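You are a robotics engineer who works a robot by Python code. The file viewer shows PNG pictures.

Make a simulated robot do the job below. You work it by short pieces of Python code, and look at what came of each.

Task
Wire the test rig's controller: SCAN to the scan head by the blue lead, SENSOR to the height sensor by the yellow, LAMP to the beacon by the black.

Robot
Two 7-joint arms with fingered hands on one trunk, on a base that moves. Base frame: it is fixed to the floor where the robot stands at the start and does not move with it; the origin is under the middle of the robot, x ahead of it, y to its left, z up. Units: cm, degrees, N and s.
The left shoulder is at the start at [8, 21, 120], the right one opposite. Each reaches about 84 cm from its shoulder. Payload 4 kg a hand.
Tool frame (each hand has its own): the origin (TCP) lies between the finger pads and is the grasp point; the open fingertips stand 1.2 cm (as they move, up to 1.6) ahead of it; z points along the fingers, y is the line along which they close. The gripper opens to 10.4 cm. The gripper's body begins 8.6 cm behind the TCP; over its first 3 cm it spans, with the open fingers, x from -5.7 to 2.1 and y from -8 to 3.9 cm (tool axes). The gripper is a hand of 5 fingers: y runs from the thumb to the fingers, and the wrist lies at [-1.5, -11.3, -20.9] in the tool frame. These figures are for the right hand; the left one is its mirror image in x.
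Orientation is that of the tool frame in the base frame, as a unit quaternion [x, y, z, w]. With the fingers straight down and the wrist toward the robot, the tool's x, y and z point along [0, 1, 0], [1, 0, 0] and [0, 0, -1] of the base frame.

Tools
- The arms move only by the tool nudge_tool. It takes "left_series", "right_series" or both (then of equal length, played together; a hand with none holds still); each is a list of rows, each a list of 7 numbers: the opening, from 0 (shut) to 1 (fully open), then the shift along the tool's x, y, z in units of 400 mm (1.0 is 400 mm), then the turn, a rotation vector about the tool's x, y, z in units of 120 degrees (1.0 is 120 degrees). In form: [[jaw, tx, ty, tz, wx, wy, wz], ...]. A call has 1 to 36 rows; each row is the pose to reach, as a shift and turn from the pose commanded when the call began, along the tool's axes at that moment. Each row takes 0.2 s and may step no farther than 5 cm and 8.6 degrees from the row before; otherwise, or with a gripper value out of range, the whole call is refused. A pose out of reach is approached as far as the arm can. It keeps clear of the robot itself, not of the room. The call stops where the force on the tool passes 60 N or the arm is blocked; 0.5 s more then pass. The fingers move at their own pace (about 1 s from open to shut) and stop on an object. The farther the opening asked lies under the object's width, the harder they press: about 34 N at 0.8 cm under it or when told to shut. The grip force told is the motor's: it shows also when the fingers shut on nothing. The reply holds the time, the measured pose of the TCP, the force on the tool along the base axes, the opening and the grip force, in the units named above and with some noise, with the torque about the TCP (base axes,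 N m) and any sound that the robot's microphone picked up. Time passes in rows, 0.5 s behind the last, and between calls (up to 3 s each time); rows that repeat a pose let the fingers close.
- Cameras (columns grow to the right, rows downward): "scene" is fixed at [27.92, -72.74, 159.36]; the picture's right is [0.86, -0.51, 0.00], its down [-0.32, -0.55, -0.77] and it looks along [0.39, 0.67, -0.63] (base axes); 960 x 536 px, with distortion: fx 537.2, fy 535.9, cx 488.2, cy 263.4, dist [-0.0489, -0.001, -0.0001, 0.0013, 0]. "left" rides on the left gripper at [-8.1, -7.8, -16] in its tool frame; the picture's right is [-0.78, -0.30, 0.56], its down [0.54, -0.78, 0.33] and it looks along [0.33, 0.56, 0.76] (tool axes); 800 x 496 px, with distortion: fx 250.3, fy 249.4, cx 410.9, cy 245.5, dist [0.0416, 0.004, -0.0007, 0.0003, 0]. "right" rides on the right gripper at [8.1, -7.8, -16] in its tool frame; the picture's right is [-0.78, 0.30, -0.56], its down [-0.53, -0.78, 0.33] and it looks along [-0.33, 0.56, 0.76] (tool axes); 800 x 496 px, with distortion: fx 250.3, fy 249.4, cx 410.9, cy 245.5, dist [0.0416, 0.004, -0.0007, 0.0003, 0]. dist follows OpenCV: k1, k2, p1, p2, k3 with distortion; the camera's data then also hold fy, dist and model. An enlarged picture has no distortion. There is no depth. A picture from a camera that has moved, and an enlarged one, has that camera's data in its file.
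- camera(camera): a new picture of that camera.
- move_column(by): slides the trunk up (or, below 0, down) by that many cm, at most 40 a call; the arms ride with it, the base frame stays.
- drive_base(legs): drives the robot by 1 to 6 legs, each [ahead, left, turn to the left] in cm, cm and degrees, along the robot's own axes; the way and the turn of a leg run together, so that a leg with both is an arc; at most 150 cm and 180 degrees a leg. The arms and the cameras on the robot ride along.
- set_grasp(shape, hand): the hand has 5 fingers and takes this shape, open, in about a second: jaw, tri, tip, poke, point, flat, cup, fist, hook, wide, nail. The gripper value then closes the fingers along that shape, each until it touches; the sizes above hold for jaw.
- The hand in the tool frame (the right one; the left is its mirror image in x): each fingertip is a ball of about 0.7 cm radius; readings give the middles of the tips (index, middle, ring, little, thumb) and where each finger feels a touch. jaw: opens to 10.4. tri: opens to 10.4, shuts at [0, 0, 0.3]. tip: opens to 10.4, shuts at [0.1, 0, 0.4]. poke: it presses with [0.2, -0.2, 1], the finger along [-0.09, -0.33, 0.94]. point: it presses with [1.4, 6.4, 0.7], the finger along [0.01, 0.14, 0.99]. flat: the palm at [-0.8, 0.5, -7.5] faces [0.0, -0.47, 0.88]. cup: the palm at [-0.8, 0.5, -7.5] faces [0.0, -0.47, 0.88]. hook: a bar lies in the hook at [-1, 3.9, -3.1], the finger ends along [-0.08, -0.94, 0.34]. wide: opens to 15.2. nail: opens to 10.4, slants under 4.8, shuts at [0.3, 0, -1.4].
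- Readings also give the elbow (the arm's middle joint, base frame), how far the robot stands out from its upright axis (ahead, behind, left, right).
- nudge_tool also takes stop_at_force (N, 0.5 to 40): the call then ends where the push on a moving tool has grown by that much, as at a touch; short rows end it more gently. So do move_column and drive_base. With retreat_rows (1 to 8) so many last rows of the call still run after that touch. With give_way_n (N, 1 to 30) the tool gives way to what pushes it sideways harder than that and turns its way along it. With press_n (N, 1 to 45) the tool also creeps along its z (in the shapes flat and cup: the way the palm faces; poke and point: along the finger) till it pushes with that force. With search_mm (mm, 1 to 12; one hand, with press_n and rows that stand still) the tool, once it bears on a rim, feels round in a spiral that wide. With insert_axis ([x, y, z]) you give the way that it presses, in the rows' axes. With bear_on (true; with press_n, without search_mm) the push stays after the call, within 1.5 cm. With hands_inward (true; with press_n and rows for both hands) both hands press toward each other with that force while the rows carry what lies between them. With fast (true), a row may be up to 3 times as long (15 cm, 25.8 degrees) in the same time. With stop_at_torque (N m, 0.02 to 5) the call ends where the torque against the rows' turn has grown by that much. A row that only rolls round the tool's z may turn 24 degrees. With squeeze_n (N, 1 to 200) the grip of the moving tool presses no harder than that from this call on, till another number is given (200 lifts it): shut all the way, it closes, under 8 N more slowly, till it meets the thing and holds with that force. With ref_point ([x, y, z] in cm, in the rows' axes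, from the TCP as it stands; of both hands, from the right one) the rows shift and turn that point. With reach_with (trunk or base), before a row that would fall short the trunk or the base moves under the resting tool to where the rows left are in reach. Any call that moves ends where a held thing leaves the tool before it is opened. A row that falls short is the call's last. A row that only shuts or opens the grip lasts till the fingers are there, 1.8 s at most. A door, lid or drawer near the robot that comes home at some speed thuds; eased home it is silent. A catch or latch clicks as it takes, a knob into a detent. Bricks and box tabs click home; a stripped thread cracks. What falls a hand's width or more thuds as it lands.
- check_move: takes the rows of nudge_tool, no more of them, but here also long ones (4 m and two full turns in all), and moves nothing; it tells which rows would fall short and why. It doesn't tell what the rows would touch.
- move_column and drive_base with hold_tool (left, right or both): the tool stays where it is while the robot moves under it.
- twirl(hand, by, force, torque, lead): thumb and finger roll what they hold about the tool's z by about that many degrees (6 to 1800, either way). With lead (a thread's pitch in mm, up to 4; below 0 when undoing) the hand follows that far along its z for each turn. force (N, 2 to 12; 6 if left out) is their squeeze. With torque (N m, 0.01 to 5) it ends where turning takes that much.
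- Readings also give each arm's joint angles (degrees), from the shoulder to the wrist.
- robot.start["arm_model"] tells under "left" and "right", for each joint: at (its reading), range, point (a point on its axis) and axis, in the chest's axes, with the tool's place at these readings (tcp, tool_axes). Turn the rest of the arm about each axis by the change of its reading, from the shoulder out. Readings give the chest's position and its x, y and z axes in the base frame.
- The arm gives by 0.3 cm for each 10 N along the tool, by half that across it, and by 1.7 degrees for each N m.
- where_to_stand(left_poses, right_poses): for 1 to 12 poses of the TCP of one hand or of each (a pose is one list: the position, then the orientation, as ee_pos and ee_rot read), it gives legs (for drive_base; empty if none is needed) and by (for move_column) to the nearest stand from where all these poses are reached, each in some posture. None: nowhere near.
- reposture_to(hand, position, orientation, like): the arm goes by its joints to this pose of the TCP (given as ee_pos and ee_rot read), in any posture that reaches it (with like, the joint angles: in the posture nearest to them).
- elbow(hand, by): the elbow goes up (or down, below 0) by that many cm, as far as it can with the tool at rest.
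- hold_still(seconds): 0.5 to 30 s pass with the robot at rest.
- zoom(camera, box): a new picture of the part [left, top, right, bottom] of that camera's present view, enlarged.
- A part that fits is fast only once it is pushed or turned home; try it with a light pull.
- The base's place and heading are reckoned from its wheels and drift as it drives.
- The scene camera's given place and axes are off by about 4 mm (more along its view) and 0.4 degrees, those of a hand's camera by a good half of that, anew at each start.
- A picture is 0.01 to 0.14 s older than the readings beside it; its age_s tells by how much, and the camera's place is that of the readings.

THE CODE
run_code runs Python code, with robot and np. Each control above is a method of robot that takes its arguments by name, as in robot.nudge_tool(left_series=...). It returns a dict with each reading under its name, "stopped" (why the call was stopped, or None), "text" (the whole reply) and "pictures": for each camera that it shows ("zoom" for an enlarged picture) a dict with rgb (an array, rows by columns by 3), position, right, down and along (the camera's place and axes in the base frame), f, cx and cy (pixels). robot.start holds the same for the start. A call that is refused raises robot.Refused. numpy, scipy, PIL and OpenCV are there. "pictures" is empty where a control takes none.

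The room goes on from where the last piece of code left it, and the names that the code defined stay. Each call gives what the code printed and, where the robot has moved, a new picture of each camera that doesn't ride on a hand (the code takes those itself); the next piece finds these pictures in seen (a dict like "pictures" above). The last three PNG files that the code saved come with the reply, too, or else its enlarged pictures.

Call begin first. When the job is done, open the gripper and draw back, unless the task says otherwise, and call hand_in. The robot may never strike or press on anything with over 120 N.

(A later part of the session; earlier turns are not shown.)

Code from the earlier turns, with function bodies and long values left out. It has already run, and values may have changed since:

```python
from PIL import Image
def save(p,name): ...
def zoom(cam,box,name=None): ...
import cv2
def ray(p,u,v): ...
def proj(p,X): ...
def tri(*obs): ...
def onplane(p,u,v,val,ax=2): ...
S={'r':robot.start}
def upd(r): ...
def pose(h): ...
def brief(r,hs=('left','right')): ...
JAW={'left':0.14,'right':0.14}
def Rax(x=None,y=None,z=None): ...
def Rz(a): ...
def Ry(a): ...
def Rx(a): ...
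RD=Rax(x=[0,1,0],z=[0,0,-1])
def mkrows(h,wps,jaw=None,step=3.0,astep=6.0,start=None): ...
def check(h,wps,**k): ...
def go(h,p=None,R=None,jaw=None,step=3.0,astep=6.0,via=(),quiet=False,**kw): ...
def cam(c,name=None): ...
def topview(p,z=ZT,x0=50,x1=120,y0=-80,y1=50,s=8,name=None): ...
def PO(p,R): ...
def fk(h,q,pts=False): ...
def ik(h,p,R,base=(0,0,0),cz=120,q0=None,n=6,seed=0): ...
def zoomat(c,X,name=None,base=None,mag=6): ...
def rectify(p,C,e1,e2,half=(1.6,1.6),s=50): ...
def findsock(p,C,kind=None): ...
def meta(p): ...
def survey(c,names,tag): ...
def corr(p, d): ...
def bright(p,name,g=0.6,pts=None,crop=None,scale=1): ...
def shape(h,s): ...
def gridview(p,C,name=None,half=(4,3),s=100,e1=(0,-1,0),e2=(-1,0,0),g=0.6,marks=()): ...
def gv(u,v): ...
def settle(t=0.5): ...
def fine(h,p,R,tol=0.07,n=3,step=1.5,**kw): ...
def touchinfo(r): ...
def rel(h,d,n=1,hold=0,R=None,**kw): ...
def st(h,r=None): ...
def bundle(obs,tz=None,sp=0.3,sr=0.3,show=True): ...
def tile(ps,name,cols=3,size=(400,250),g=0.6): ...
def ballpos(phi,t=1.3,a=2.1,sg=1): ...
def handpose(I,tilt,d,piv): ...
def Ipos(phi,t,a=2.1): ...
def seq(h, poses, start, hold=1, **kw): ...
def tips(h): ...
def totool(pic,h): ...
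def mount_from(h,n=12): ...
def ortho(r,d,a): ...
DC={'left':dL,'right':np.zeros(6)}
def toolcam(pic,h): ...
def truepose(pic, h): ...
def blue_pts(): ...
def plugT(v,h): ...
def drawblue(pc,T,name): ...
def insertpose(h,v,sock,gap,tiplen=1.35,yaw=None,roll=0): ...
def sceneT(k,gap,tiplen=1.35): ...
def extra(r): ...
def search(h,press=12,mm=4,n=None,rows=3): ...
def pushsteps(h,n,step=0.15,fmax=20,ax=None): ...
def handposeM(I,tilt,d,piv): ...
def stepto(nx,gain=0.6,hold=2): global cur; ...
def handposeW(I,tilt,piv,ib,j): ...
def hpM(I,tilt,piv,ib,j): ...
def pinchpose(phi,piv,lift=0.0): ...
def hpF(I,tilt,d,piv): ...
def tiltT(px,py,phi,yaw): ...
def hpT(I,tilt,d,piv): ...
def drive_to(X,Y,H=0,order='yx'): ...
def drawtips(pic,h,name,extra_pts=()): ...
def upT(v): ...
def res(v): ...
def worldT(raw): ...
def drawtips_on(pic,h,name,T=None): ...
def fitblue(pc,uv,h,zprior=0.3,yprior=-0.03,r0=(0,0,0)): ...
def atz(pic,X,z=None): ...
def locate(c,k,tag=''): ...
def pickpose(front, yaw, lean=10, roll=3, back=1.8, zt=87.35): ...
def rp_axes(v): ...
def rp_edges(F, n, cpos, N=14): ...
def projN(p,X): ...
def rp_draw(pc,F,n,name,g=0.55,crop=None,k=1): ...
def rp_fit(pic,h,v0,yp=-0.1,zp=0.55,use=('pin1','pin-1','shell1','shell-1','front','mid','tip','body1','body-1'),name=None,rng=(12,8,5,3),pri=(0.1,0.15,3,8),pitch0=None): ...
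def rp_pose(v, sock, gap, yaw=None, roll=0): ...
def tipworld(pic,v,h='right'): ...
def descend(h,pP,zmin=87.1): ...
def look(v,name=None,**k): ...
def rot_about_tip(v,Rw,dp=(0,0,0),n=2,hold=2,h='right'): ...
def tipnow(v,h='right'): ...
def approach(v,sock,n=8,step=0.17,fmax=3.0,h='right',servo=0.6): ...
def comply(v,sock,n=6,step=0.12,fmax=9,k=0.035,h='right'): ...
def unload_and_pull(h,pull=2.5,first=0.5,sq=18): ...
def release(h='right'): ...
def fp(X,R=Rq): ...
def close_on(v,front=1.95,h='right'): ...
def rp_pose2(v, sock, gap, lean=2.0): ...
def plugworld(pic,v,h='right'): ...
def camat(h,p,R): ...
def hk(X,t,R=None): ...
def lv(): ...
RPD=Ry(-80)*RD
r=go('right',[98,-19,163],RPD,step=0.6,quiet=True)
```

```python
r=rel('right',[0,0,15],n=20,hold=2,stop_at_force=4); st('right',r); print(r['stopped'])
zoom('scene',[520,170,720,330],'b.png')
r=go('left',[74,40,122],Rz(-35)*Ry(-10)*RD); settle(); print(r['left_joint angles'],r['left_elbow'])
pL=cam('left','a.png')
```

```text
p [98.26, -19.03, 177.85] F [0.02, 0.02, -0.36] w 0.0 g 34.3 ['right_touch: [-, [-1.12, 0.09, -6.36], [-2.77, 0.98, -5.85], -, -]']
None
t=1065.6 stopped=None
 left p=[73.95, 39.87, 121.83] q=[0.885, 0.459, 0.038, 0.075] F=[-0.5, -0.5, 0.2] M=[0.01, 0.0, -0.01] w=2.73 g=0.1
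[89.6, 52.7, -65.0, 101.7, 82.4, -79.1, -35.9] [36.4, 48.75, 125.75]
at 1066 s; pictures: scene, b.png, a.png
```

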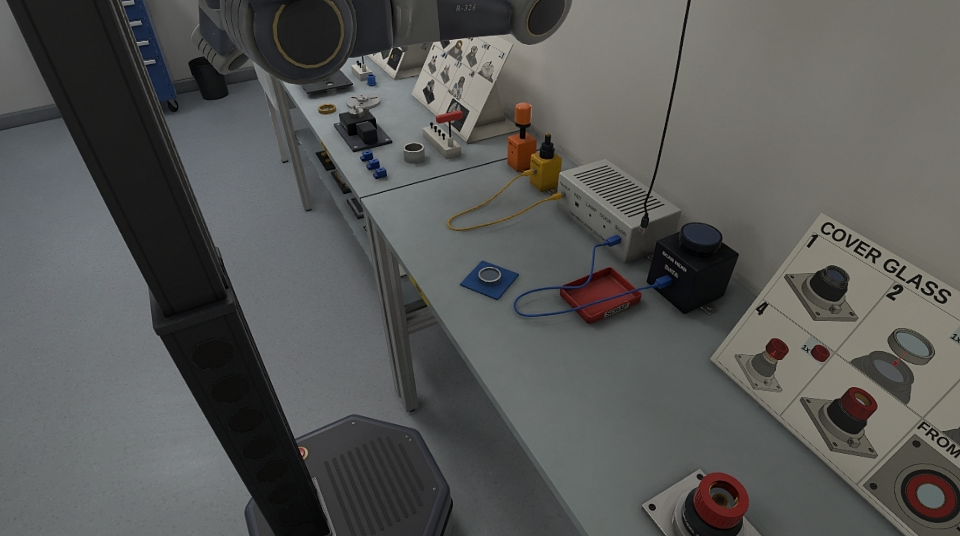

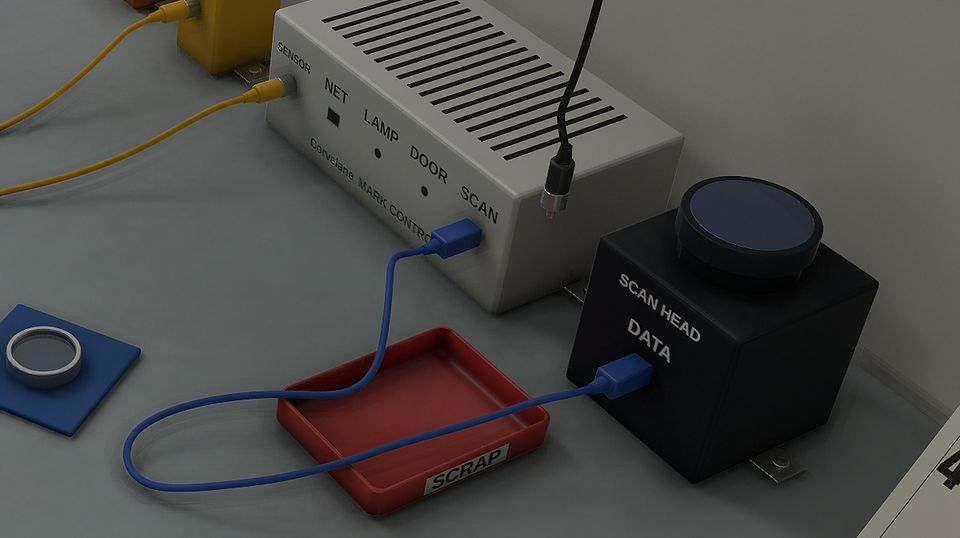

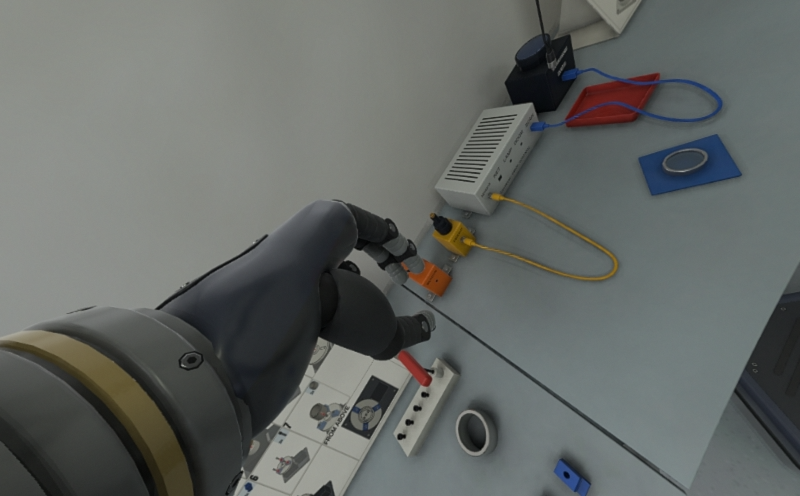

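```python
pc=corr(pL,DC['left'])
print(tri((pc,552,66),(seen['scene'],644.5,225)))
print('sockets via left cam',[np.round(onplane(pc,*uv,91.15),1) for uv in [(508,160),(436,280.5)]])
r=rel('right',[-3,17,0],n=18,hold=2); st('right',r)
T=[]
for i in range(3):
    settle(0.5); s_=zoom('scene',[520,150,720,290]); T.append(cv2.resize(np.asarray(s_['rgb']),(480,269)))
pL=cam('left','a.png'); Image.fromarray(np.hstack(T)).save('b.png')
```

```text
(array([ 94.8, -16.1,  99.9]), [0.97, 0.97])
sockets via left cam [array([97.8,  1.8, 91.2]), array([98. , 36.1, 91.2])]
p [95.08, -1.9, 177.82] F [0.0, -0.12, -0.46] w 0.0 g 34.0 ['right_touch: [-, [-1.13, -0.05, -6.28], [-2.76, 1.1, -5.89], -, -]']
at 1075 s; pictures: scene, a.png, b.png
```

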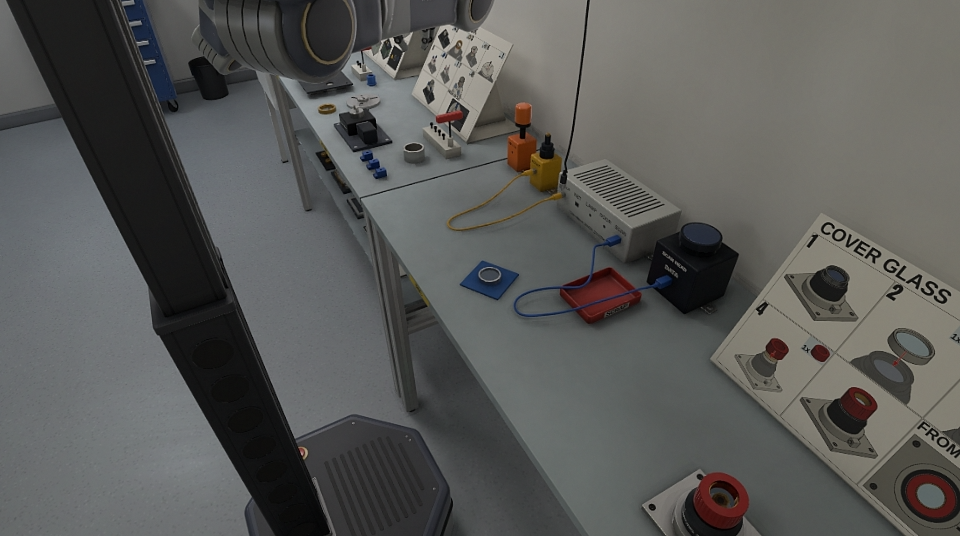

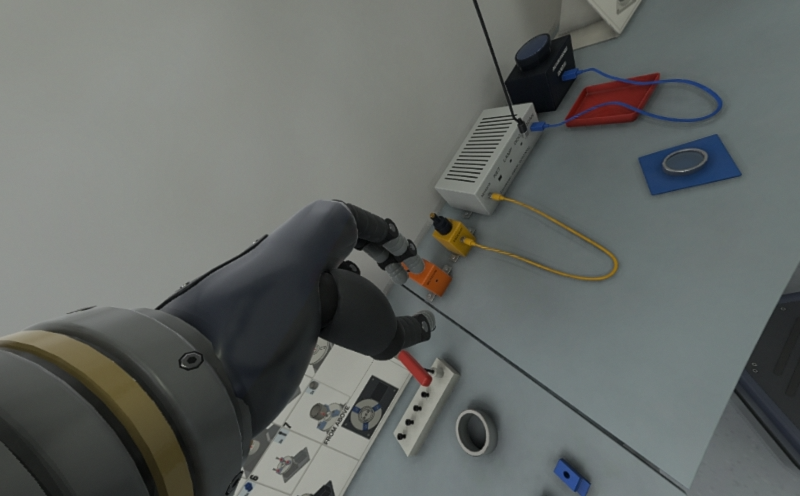

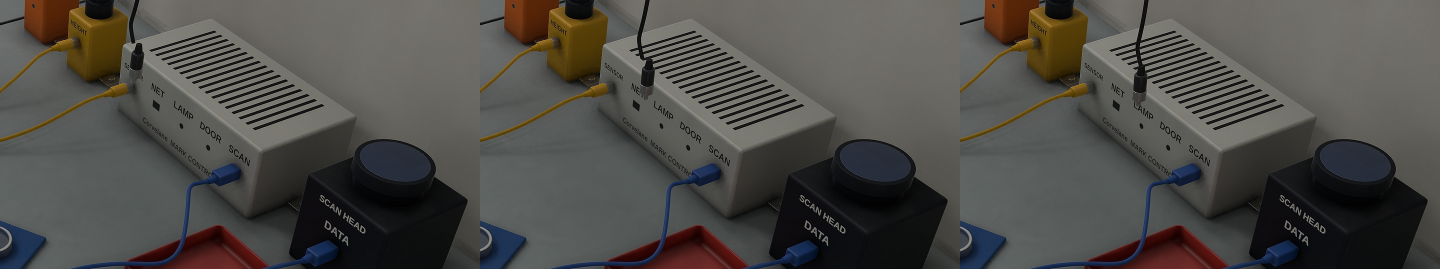

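```python
def swing(n=4,box=(520,150,720,290)):
    T=[]
    for i in range(n):
        settle(0.5); s_=zoom('scene',list(box)); T.append(cv2.resize(np.asarray(s_['rgb']),(480,269)))
    return np.vstack([np.hstack(T[:2]),np.hstack(T[2:4])])
r=settle(25); st('right',r)
Image.fromarray(swing()).save('b.png')
pL=cam('left'); zL=zoom('left',[455,85,588,168],'a.png')
```

```text
p [95.06, -1.88, 177.82] F [-0.04, 0.05, -0.42] w 0.0 g 34.2 ['right_touch: [-, [-1.1, 0.06, -6.31], [-2.68, 0.96, -5.9], -, -]']
at 1106 s; pictures: scene, b.png, a.png
```

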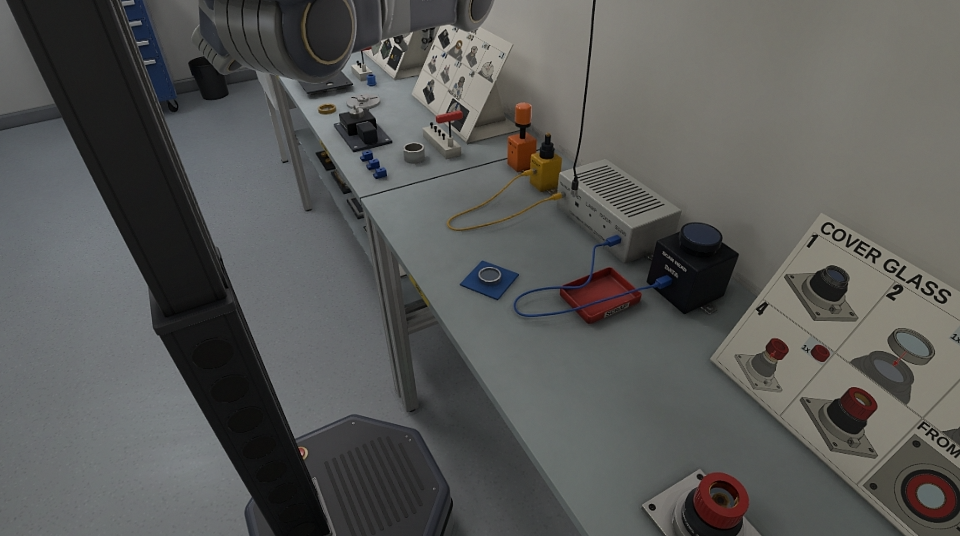

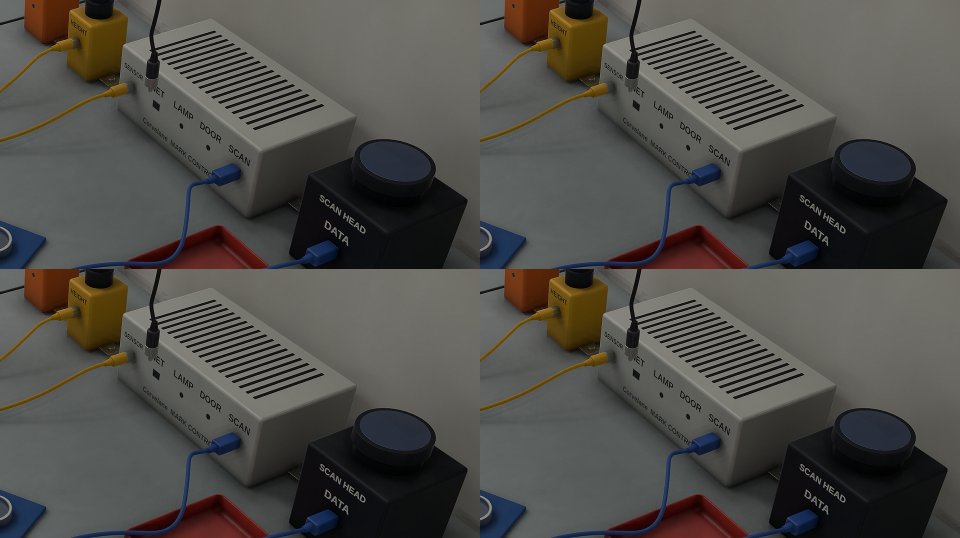

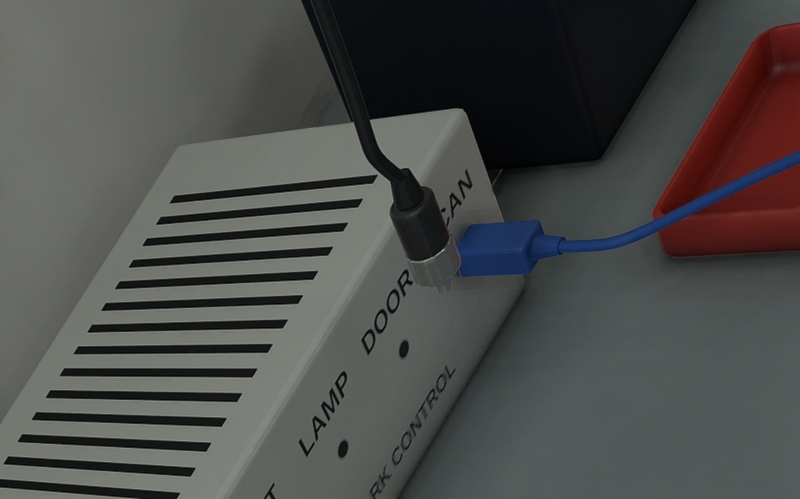

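```python
Xt=tri((corr(zL,DC['left']),445,291),(seen['scene'],573.8,197.5)); print(Xt)
p0,R0=pose('right'); dz=Xt[0][2]-86.05; print(p0,dz)
r=rel('right',[0,0,-(dz-1.5)],n=12,hold=1); st('right',r)
zoom('scene',[500,170,700,290],'b.png'); zoomat('left',[91,3,88],'a.png',mag=4)
```

```text
(array([91.54,  0.82, 98.25]), [0.5, 0.5])
[ 95.06  -1.88 177.82] 12.200000000000003
p [95.21, -1.94, 167.31] F [1.4, -0.2, -0.8] w 0.0 g 33.2 ['right_touch: [-, [-1.09, 0.0, -6.3], [-2.7, 0.97, -5.99], -, -]']
at 1109 s; pictures: scene, b.png, a.png
```

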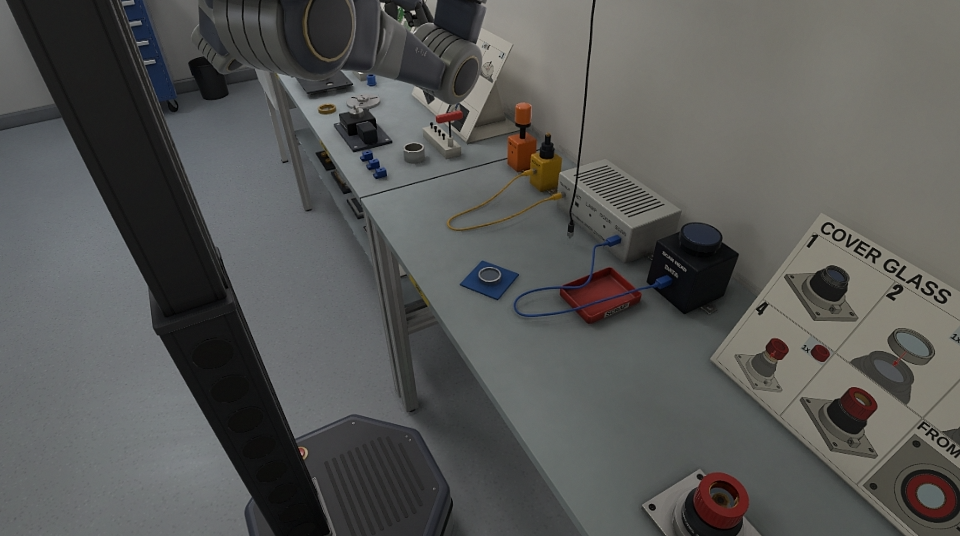

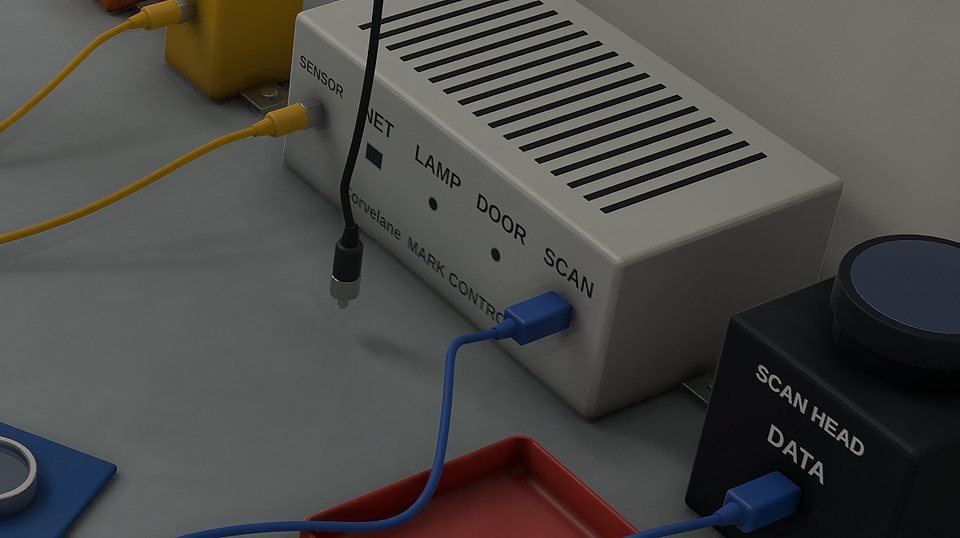

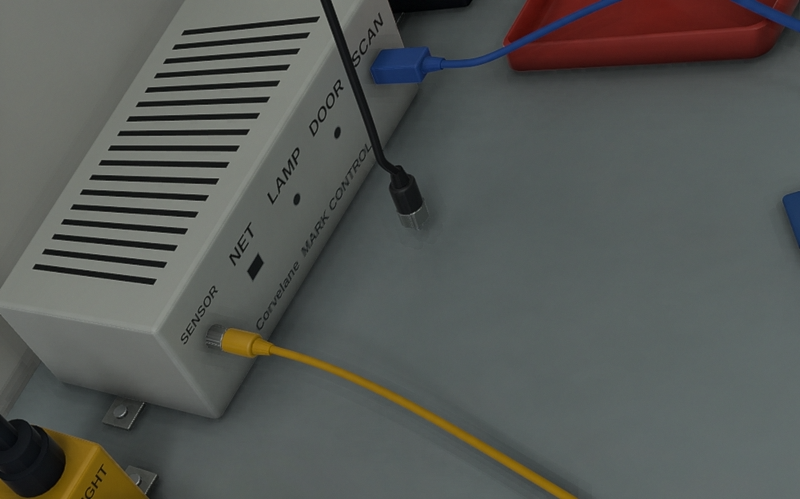

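```python
r=rel('right',[3.2,2,0],n=18,hold=1)
r=rel('right',[0,0,-1.9],n=4,hold=2)
zoom('scene',[500,170,700,290],'a.png')
r=rel('right',[-13,5.5,-4.5],n=16,hold=2); st('right',r)
zoom('scene',[500,170,700,290],'b.png'); zoomat('left',[88,5,88],'c.png',mag=4)
```

```text
p [85.54, 5.6, 160.75] F [0.06, -0.41, -0.32] w 0.0 g 33.7 ['right_touch: [[0.91, 1.22, -5.32], [-1.08, -0.04, -6.35], [-2.63, 1.02, -5.9], -, -]']
at 1120 s; pictures: scene, a.png, b.png, c.png
```

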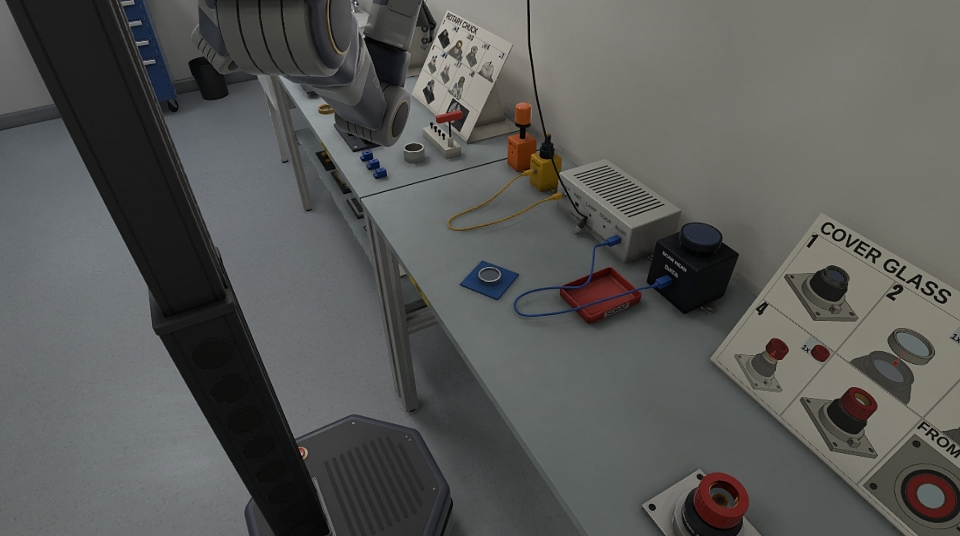

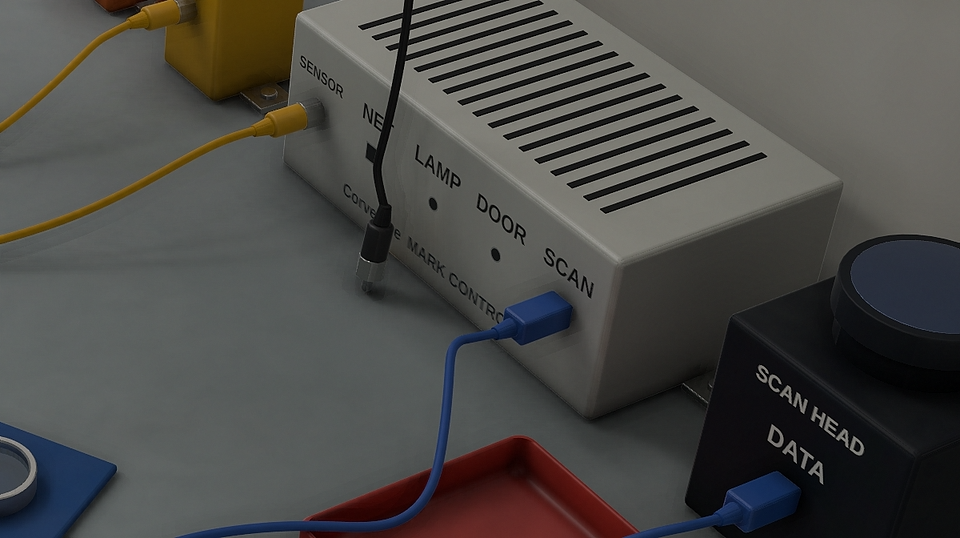

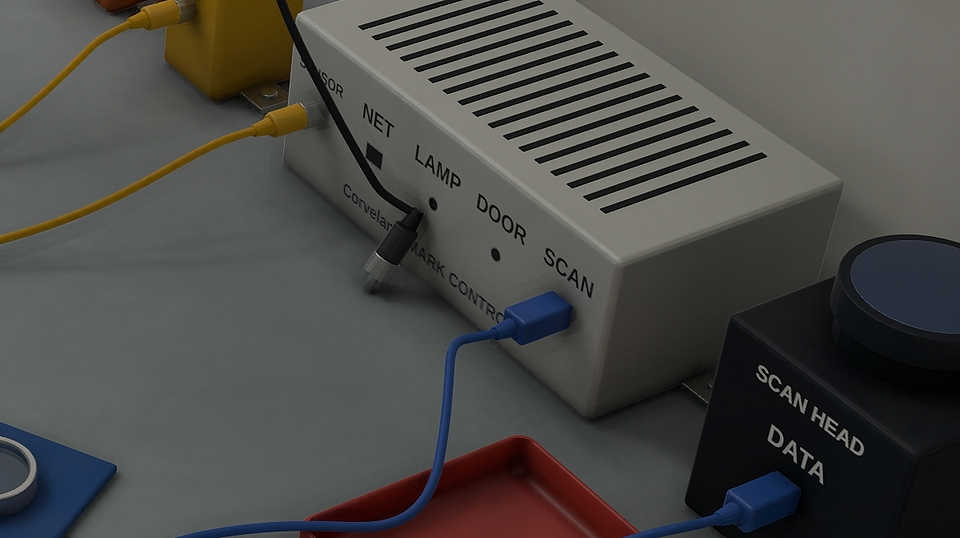

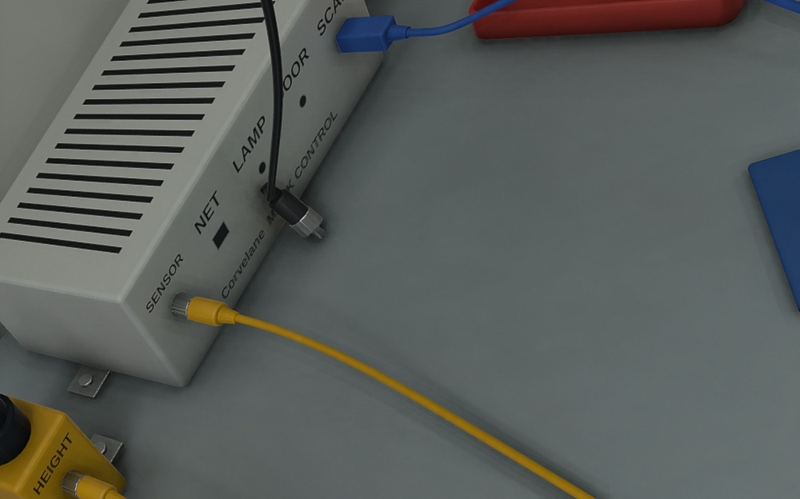

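```python
r=rel('right',[-6,3,2.3],n=14,hold=3); st('right',r); print(r['right_joint angles'],r['right_elbow'])
zoom('scene',[500,170,700,290],'b.png'); zoomat('left',[88,5,88],'c.png',mag=4)
```

```text
p [79.54, 8.61, 163.21] F [0.07, 0.12, -0.53] w 0.0 g 33.6 ['right_touch: [-, [-1.09, 0.0, -6.3], [-2.72, 0.98, -5.93], -, -]']
[-63.3, 57.1, 14.1, 107.8, -62.7, -44.8, 9.4] [48.11, 5.14, 126.89]
at 1126 s; pictures: scene, b.png, c.png
```

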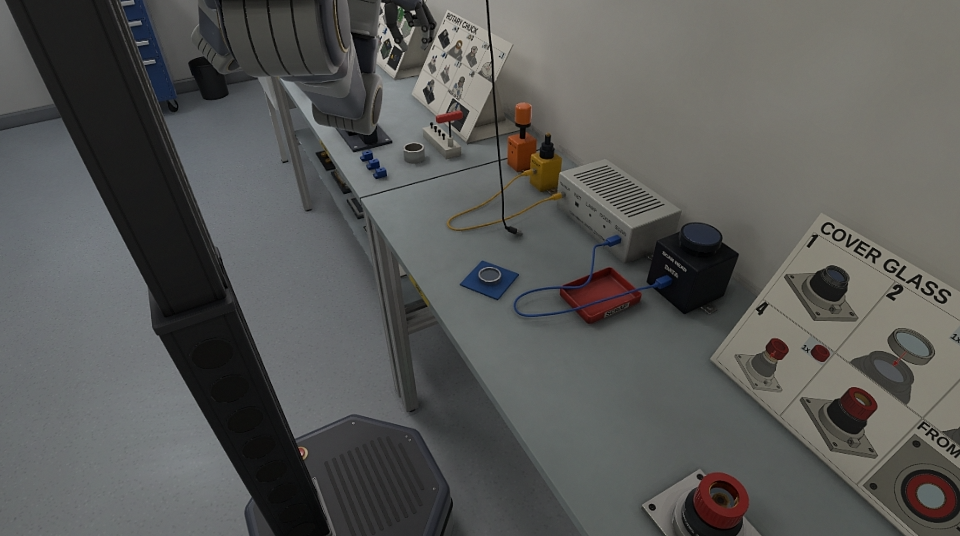

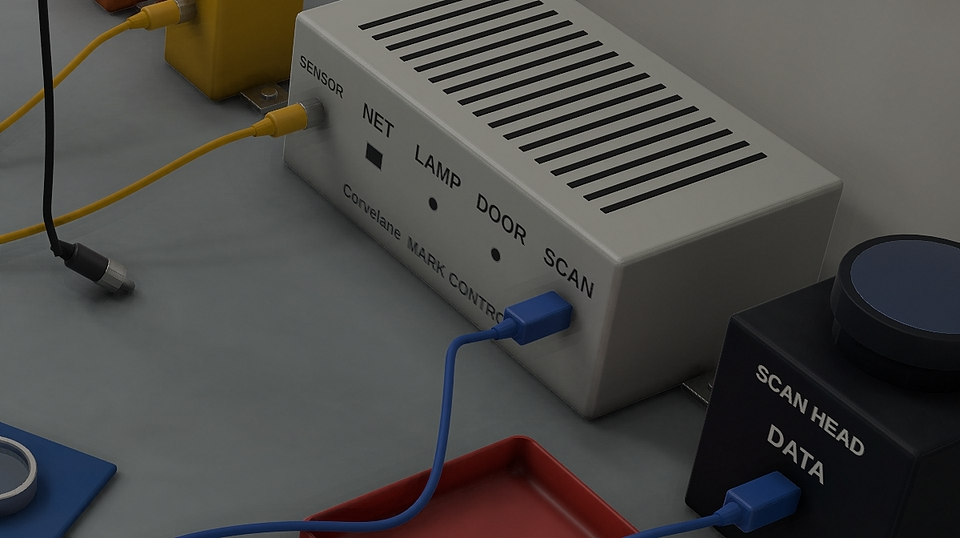

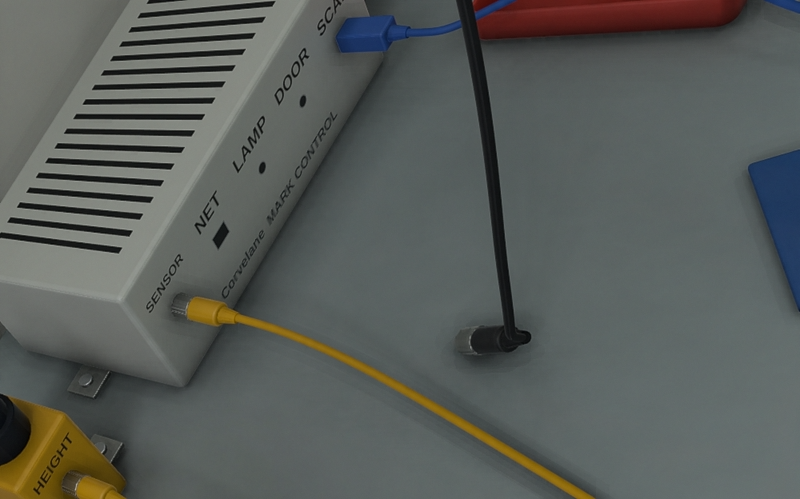

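```python
r=go('right',[88.2,6.3,165.0],RPD,step=0.5,quiet=True)
r=rel('right',[0,0,2.2],n=6,hold=2)
r=rel('right',[10.6,-6.5,0],n=36); st('right',r)
settle(15)
Image.fromarray(swing(box=(500,170,700,290))).save('b.png'); zoomat('left',[88,5,88],'c.png',mag=4)
```

```text
p [98.68, -0.26, 167.08] F [0.6, 0.5, -0.6] w 0.0 g 33.8 ['right_touch: [-, [-1.15, 0.03, -6.25], [-2.71, 0.99, -6.03], -, -]']
at 1157 s; pictures: scene, b.png, c.png
```

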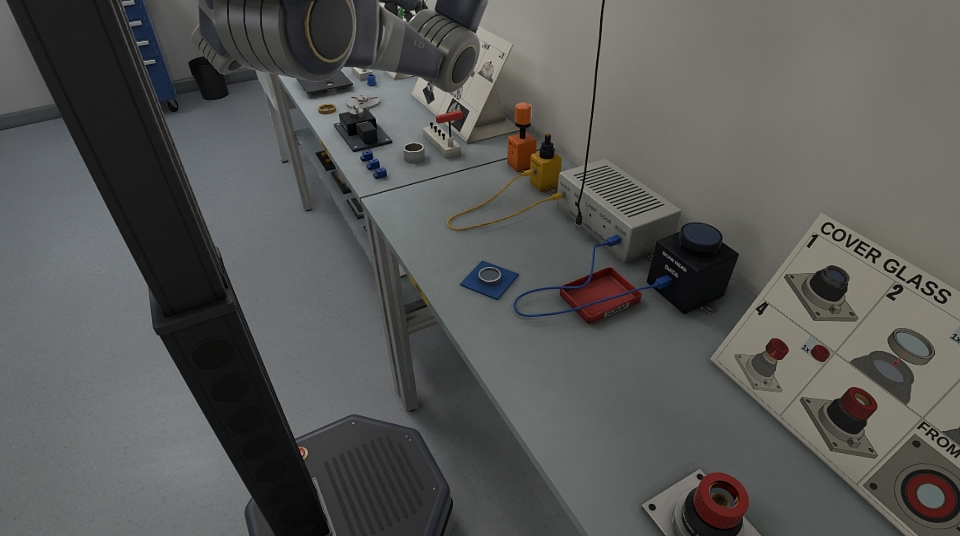

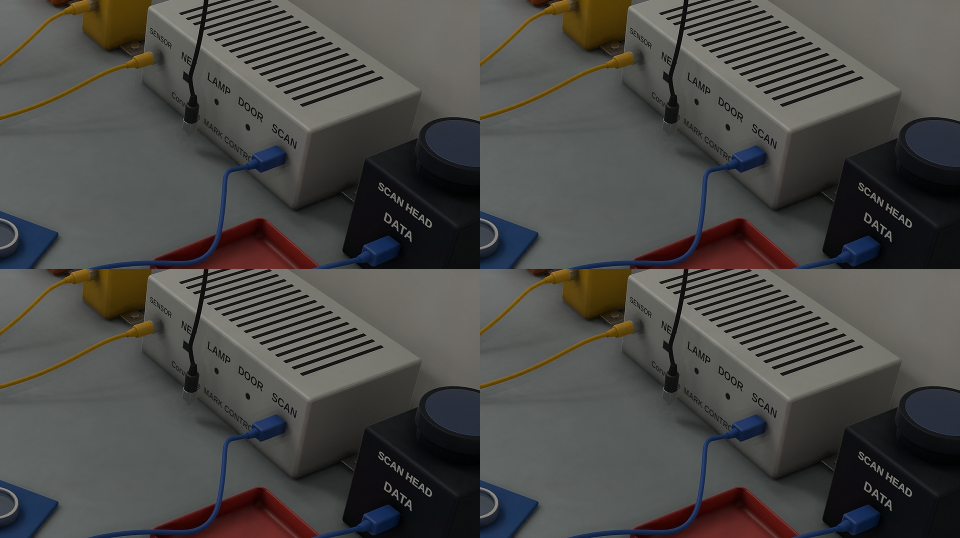

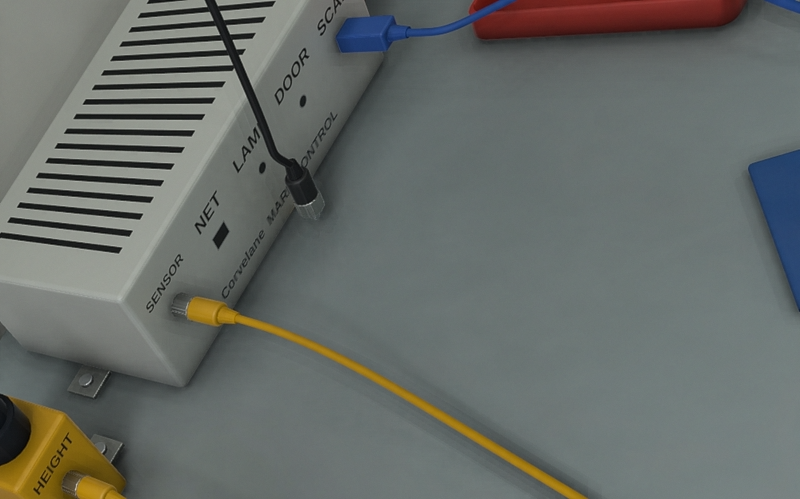

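```python
def path(h,offs,hold=2,**kw):
    p0,R0=pose(h); rows=[[JAW[h]]+[float(x) for x in R0.inv().apply(o)/40]+[0,0,0] for o in offs]; rows+=[rows[-1]]*hold
    return upd(robot.nudge_tool(**{h+'_series':rows},**kw))
r=path('right',[(-3,0.9,-0.3),(-6,1.8,-0.7),(-8.5,2.6,-1.9),(-10.5,3.3,-3.6),(-12,4,-5.3),(-13.5,4.6,-7),(-15,5.3,-8.7)]); st('right',r)
zoom('scene',[500,170,700,290],'b.png'); zoomat('left',[88,5,88],'c.png',mag=4)
```

```text
p [83.8, 5.2, 158.59] F [-0.2, -0.14, -0.47] w 0.0 g 34.2 ['right_touch: [[0.9, 1.2, -5.25], [-1.09, 0.03, -6.31], [-2.72, 0.98, -6.0], -, -]']
at 1162 s; pictures: scene, b.png, c.png
```

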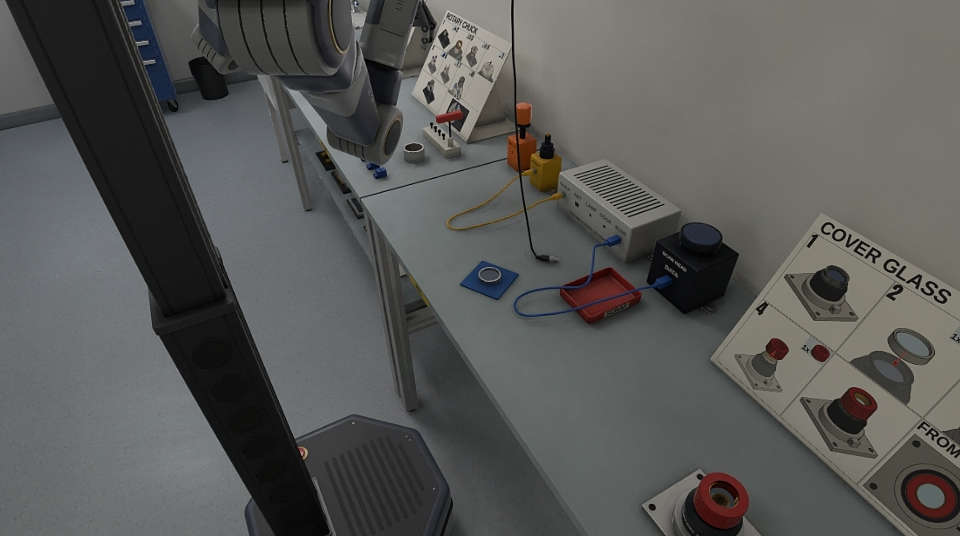

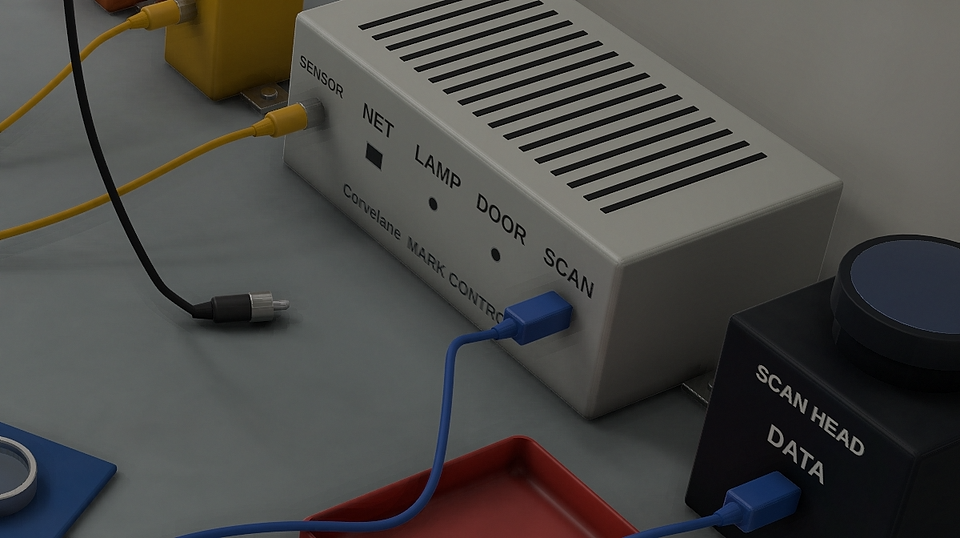

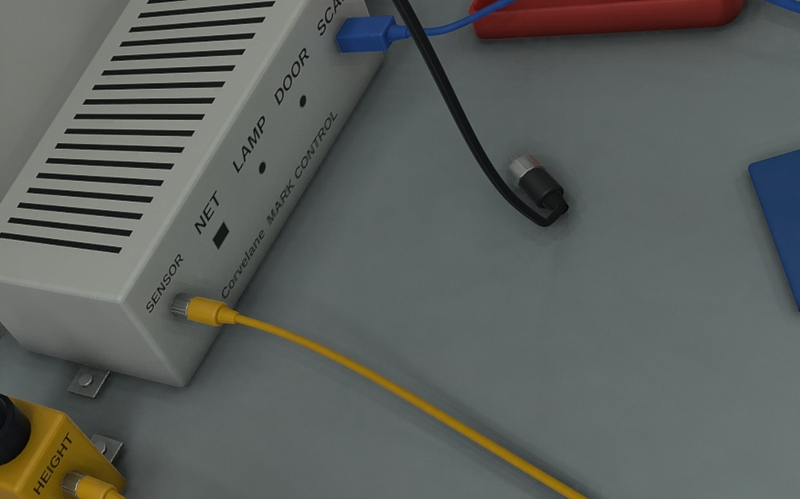

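```python
r=go('left',[64,45,143],Rz(-25)*RD,quiet=True); print(r['left_ee_pos'],r['left_elbow'])
r=rel('right',[0,0,-3],n=3)
r=upd(robot.drive_base(legs=[[-6,12,0]])); print(r['robot x, y, heading'],r['stopped'],r['right_ee_pos'])
r=rel('right',[0,-3,-9],n=8); st('right',r)
zoom('scene',[400,150,680,310],'a.png')
r=upd(robot.drive_base(legs=[[-6,13,0]])); print(r['robot x, y, heading'],r['stopped'],r['right_ee_pos'])
r=rel('right',[0,-2,-11],n=10); st('right',r); print(r['right_joint angles'],r['right_elbow'])
zoom('scene',[400,150,680,310],'b.png');
```

```text
[63.53, 44.98, 143.01] [34.29, 54.88, 141.25]
[24.3, 16.41, -0.5] None [77.57, 17.11, 155.43]
p [77.91, 13.9, 146.28] F [0.1, 0.2, 0.0] w 0.0 g 33.7 ['right_touch: [[0.93, 1.23, -5.28], [-1.06, 0.09, -6.34], [-2.68, 1.07, -6.01], -, -]']
[17.98, 28.78, -0.6] None [71.63, 26.44, 146.24]
p [71.83, 24.3, 135.25] F [-0.4, 0.0, 0.3] w 0.0 g 34.1 ['right_touch: [[0.89, 1.22, -5.38], [-1.03, -0.03, -6.29], [-2.66, 0.99, -5.92], -, -]']
[-59.6, 5.9, 28.2, 106.4, -110.6, -28.0, 94.9] [25.49, 9.18, 114.61]
at 1176 s; pictures: scene, a.png, b.png
```

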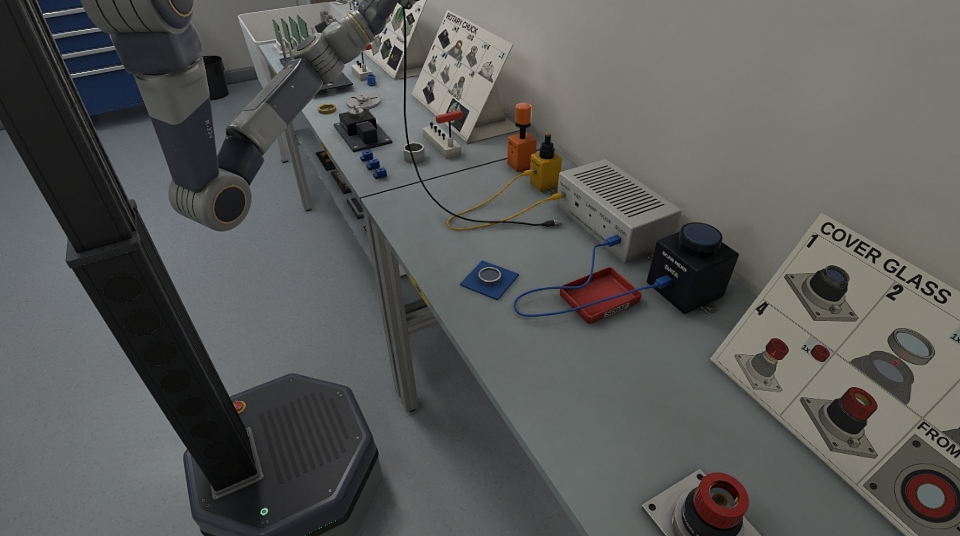

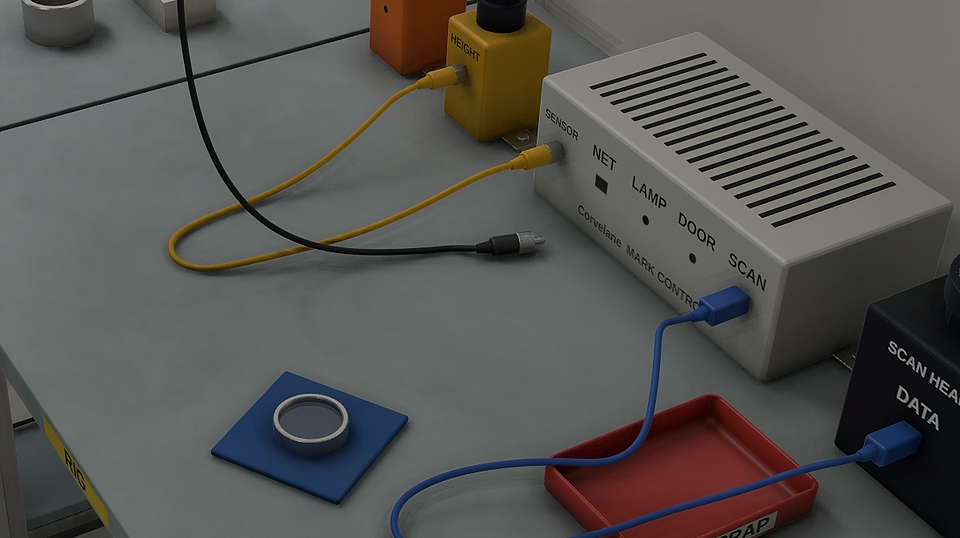

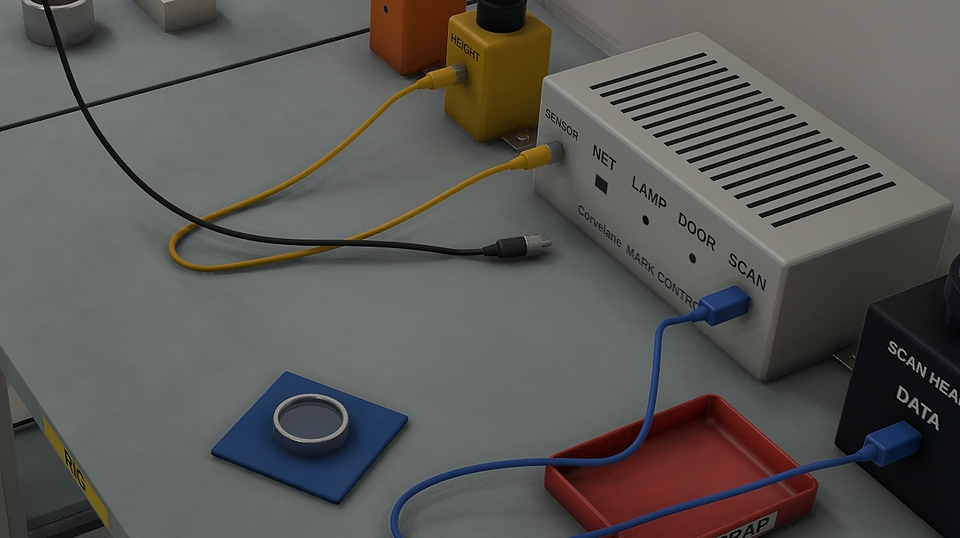

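```python
TP=[-1.6,1.2,-5.6]
RLD=Rz(80)*Ry(-28)*RD
r=upd(robot.drive_base(legs=[[0,10,0]])); print(r['robot x, y, heading'],r['stopped'],r['right_ee_pos'])
r=upd(robot.move_column(by=-11)); print(r['stopped'],r['right_ee_pos'],r['left_ee_pos'],r['chest position'])
q=S['r']['right_joint angles']; print(q)
for by in (25,32,39):
    print(by,ik('right',hk([88,39,90.4],TP,RLD),RLD,base=(29.5,by,0),cz=116,q0=[30,50,-40,60,0,-60,0],n=3)[:2])
R1=Rz(45)*Ry(-45)*RD
check('right',[(hk([72,39,119],TP,R1),R1)])
zoom('scene',[340,110,660,290],'b.png');
```

```text
[17.89, 38.93, -0.7] None [71.84, 34.75, 135.36]
None [71.93, 34.12, 124.36] [52.08, 79.09, 132.07] [18.09, 39.05, 133.88]
[-59.4, 6.0, 27.9, 106.4, -110.4, -28.0, 94.5]
25 [(0.0, 44, [-7.0, 50.0, -32.0, 46.0, 82.0, -55.0, -69.0], [59.0, 6.0, 95.0]), (0.0, 44, [-4.0, 52.0, -41.0, 46.0, -91.0, 52.0, 111.0], [60.0, 4.0, 96.0])]
32 [(0.0, 51, [4.0, 46.0, -34.0, 53.0, 83.0, -62.0, -71.0], [58.0, 8.0, 94.0]), (0.0, 51, [5.0, 47.0, -38.0, 53.0, -95.0, 61.0, 110.0], [58.0, 8.0, 94.0])]
39 [(0.0, 55, [22.0, 52.0, -60.0, 57.0, -77.0, 60.0, 106.0], [58.0, 8.0, 97.0]), (0.0, 55, [26.0, 60.0, -79.0, 57.0, -57.0, 51.0, 101.0], [60.0, 5.0, 101.0])]
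every row is in reach
right fingertips at the last pose, as now bent (base frame): [[69.2, 39.8, 118.7], [70.1, 38.3, 118.8], [70.9, 36.7, 119.0], [72.0, 35.4, 119.2], [70.7, 45.9, 120.9]]
at 1180 s; pictures: scene, b.png
```

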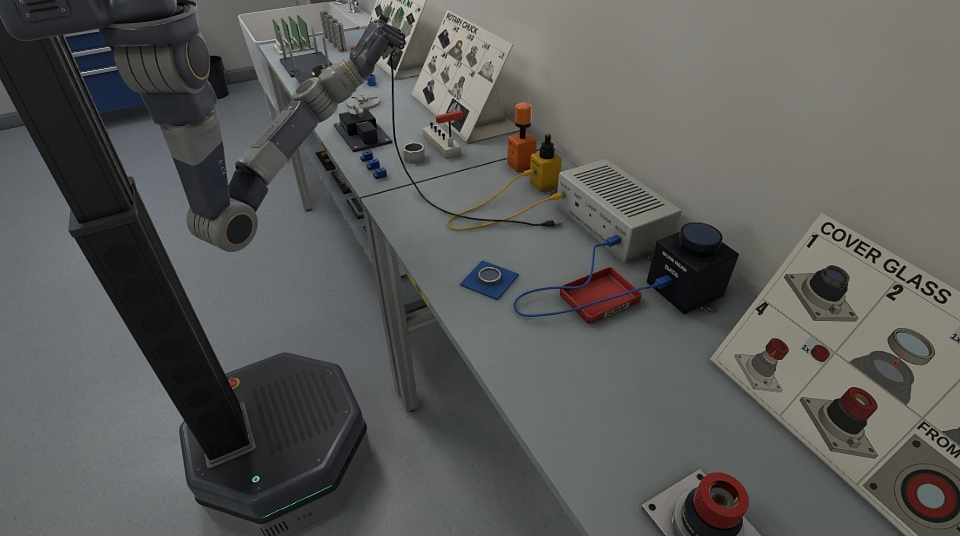

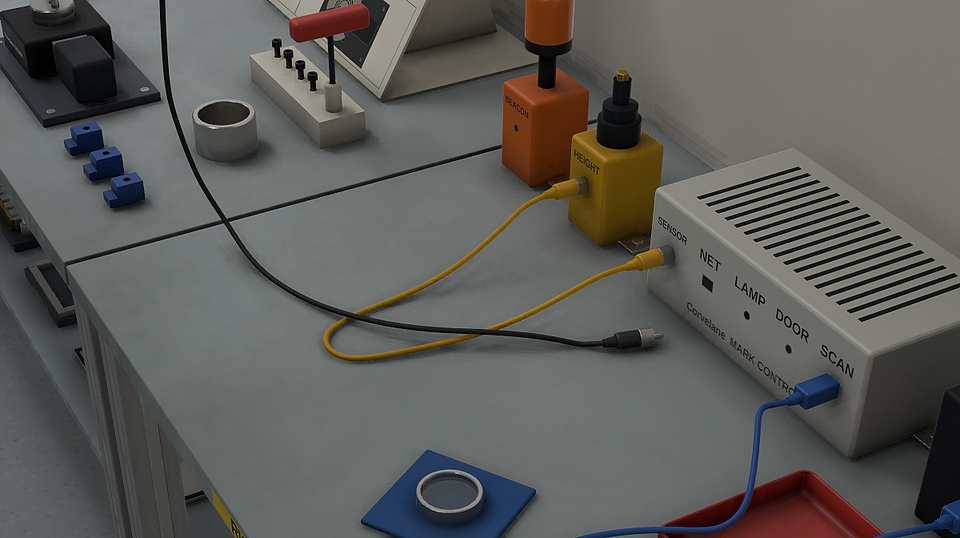

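```python
r=go('right',hk([70,40,116],TP,R1),R1,step=1.5,astep=5,quiet=True); print(r['right_ee_pos'],r['right_joint angles'],r['right_elbow'])
R2=Rz(70)*Ry(-30)*RD
r=go('right',hk([72,41,108],TP,R2),R2,step=1.5,astep=5,quiet=True); print(r['right_ee_pos'],r['right_joint angles'],r['right_elbow'])
zoom('scene',[340,110,660,290],'a.png')
r=upd(robot.drive_base(legs=[[11,0,0]],stop_at_force=6)); print(r['robot x, y, heading'],r['stopped'],r['right_ee_pos'],r['left_ee_pos'])
zoom('scene',[340,110,660,290],'b.png'); cam('right','c.png');
```

```text
[70.96, 43.49, 111.17] [-26.0, 12.9, 11.0, 101.1, 45.4, -44.2, -43.7] [29.86, 20.2, 104.22]
[70.92, 43.09, 102.5] [-15.4, 26.1, 9.1, 78.0, 55.9, -72.8, -66.2] [36.49, 20.76, 106.14]
[29.04, 38.96, -0.7] None [82.13, 43.34, 102.37] [62.99, 79.25, 132.07]
at 1189 s; pictures: scene, a.png, b.png, c.png
```

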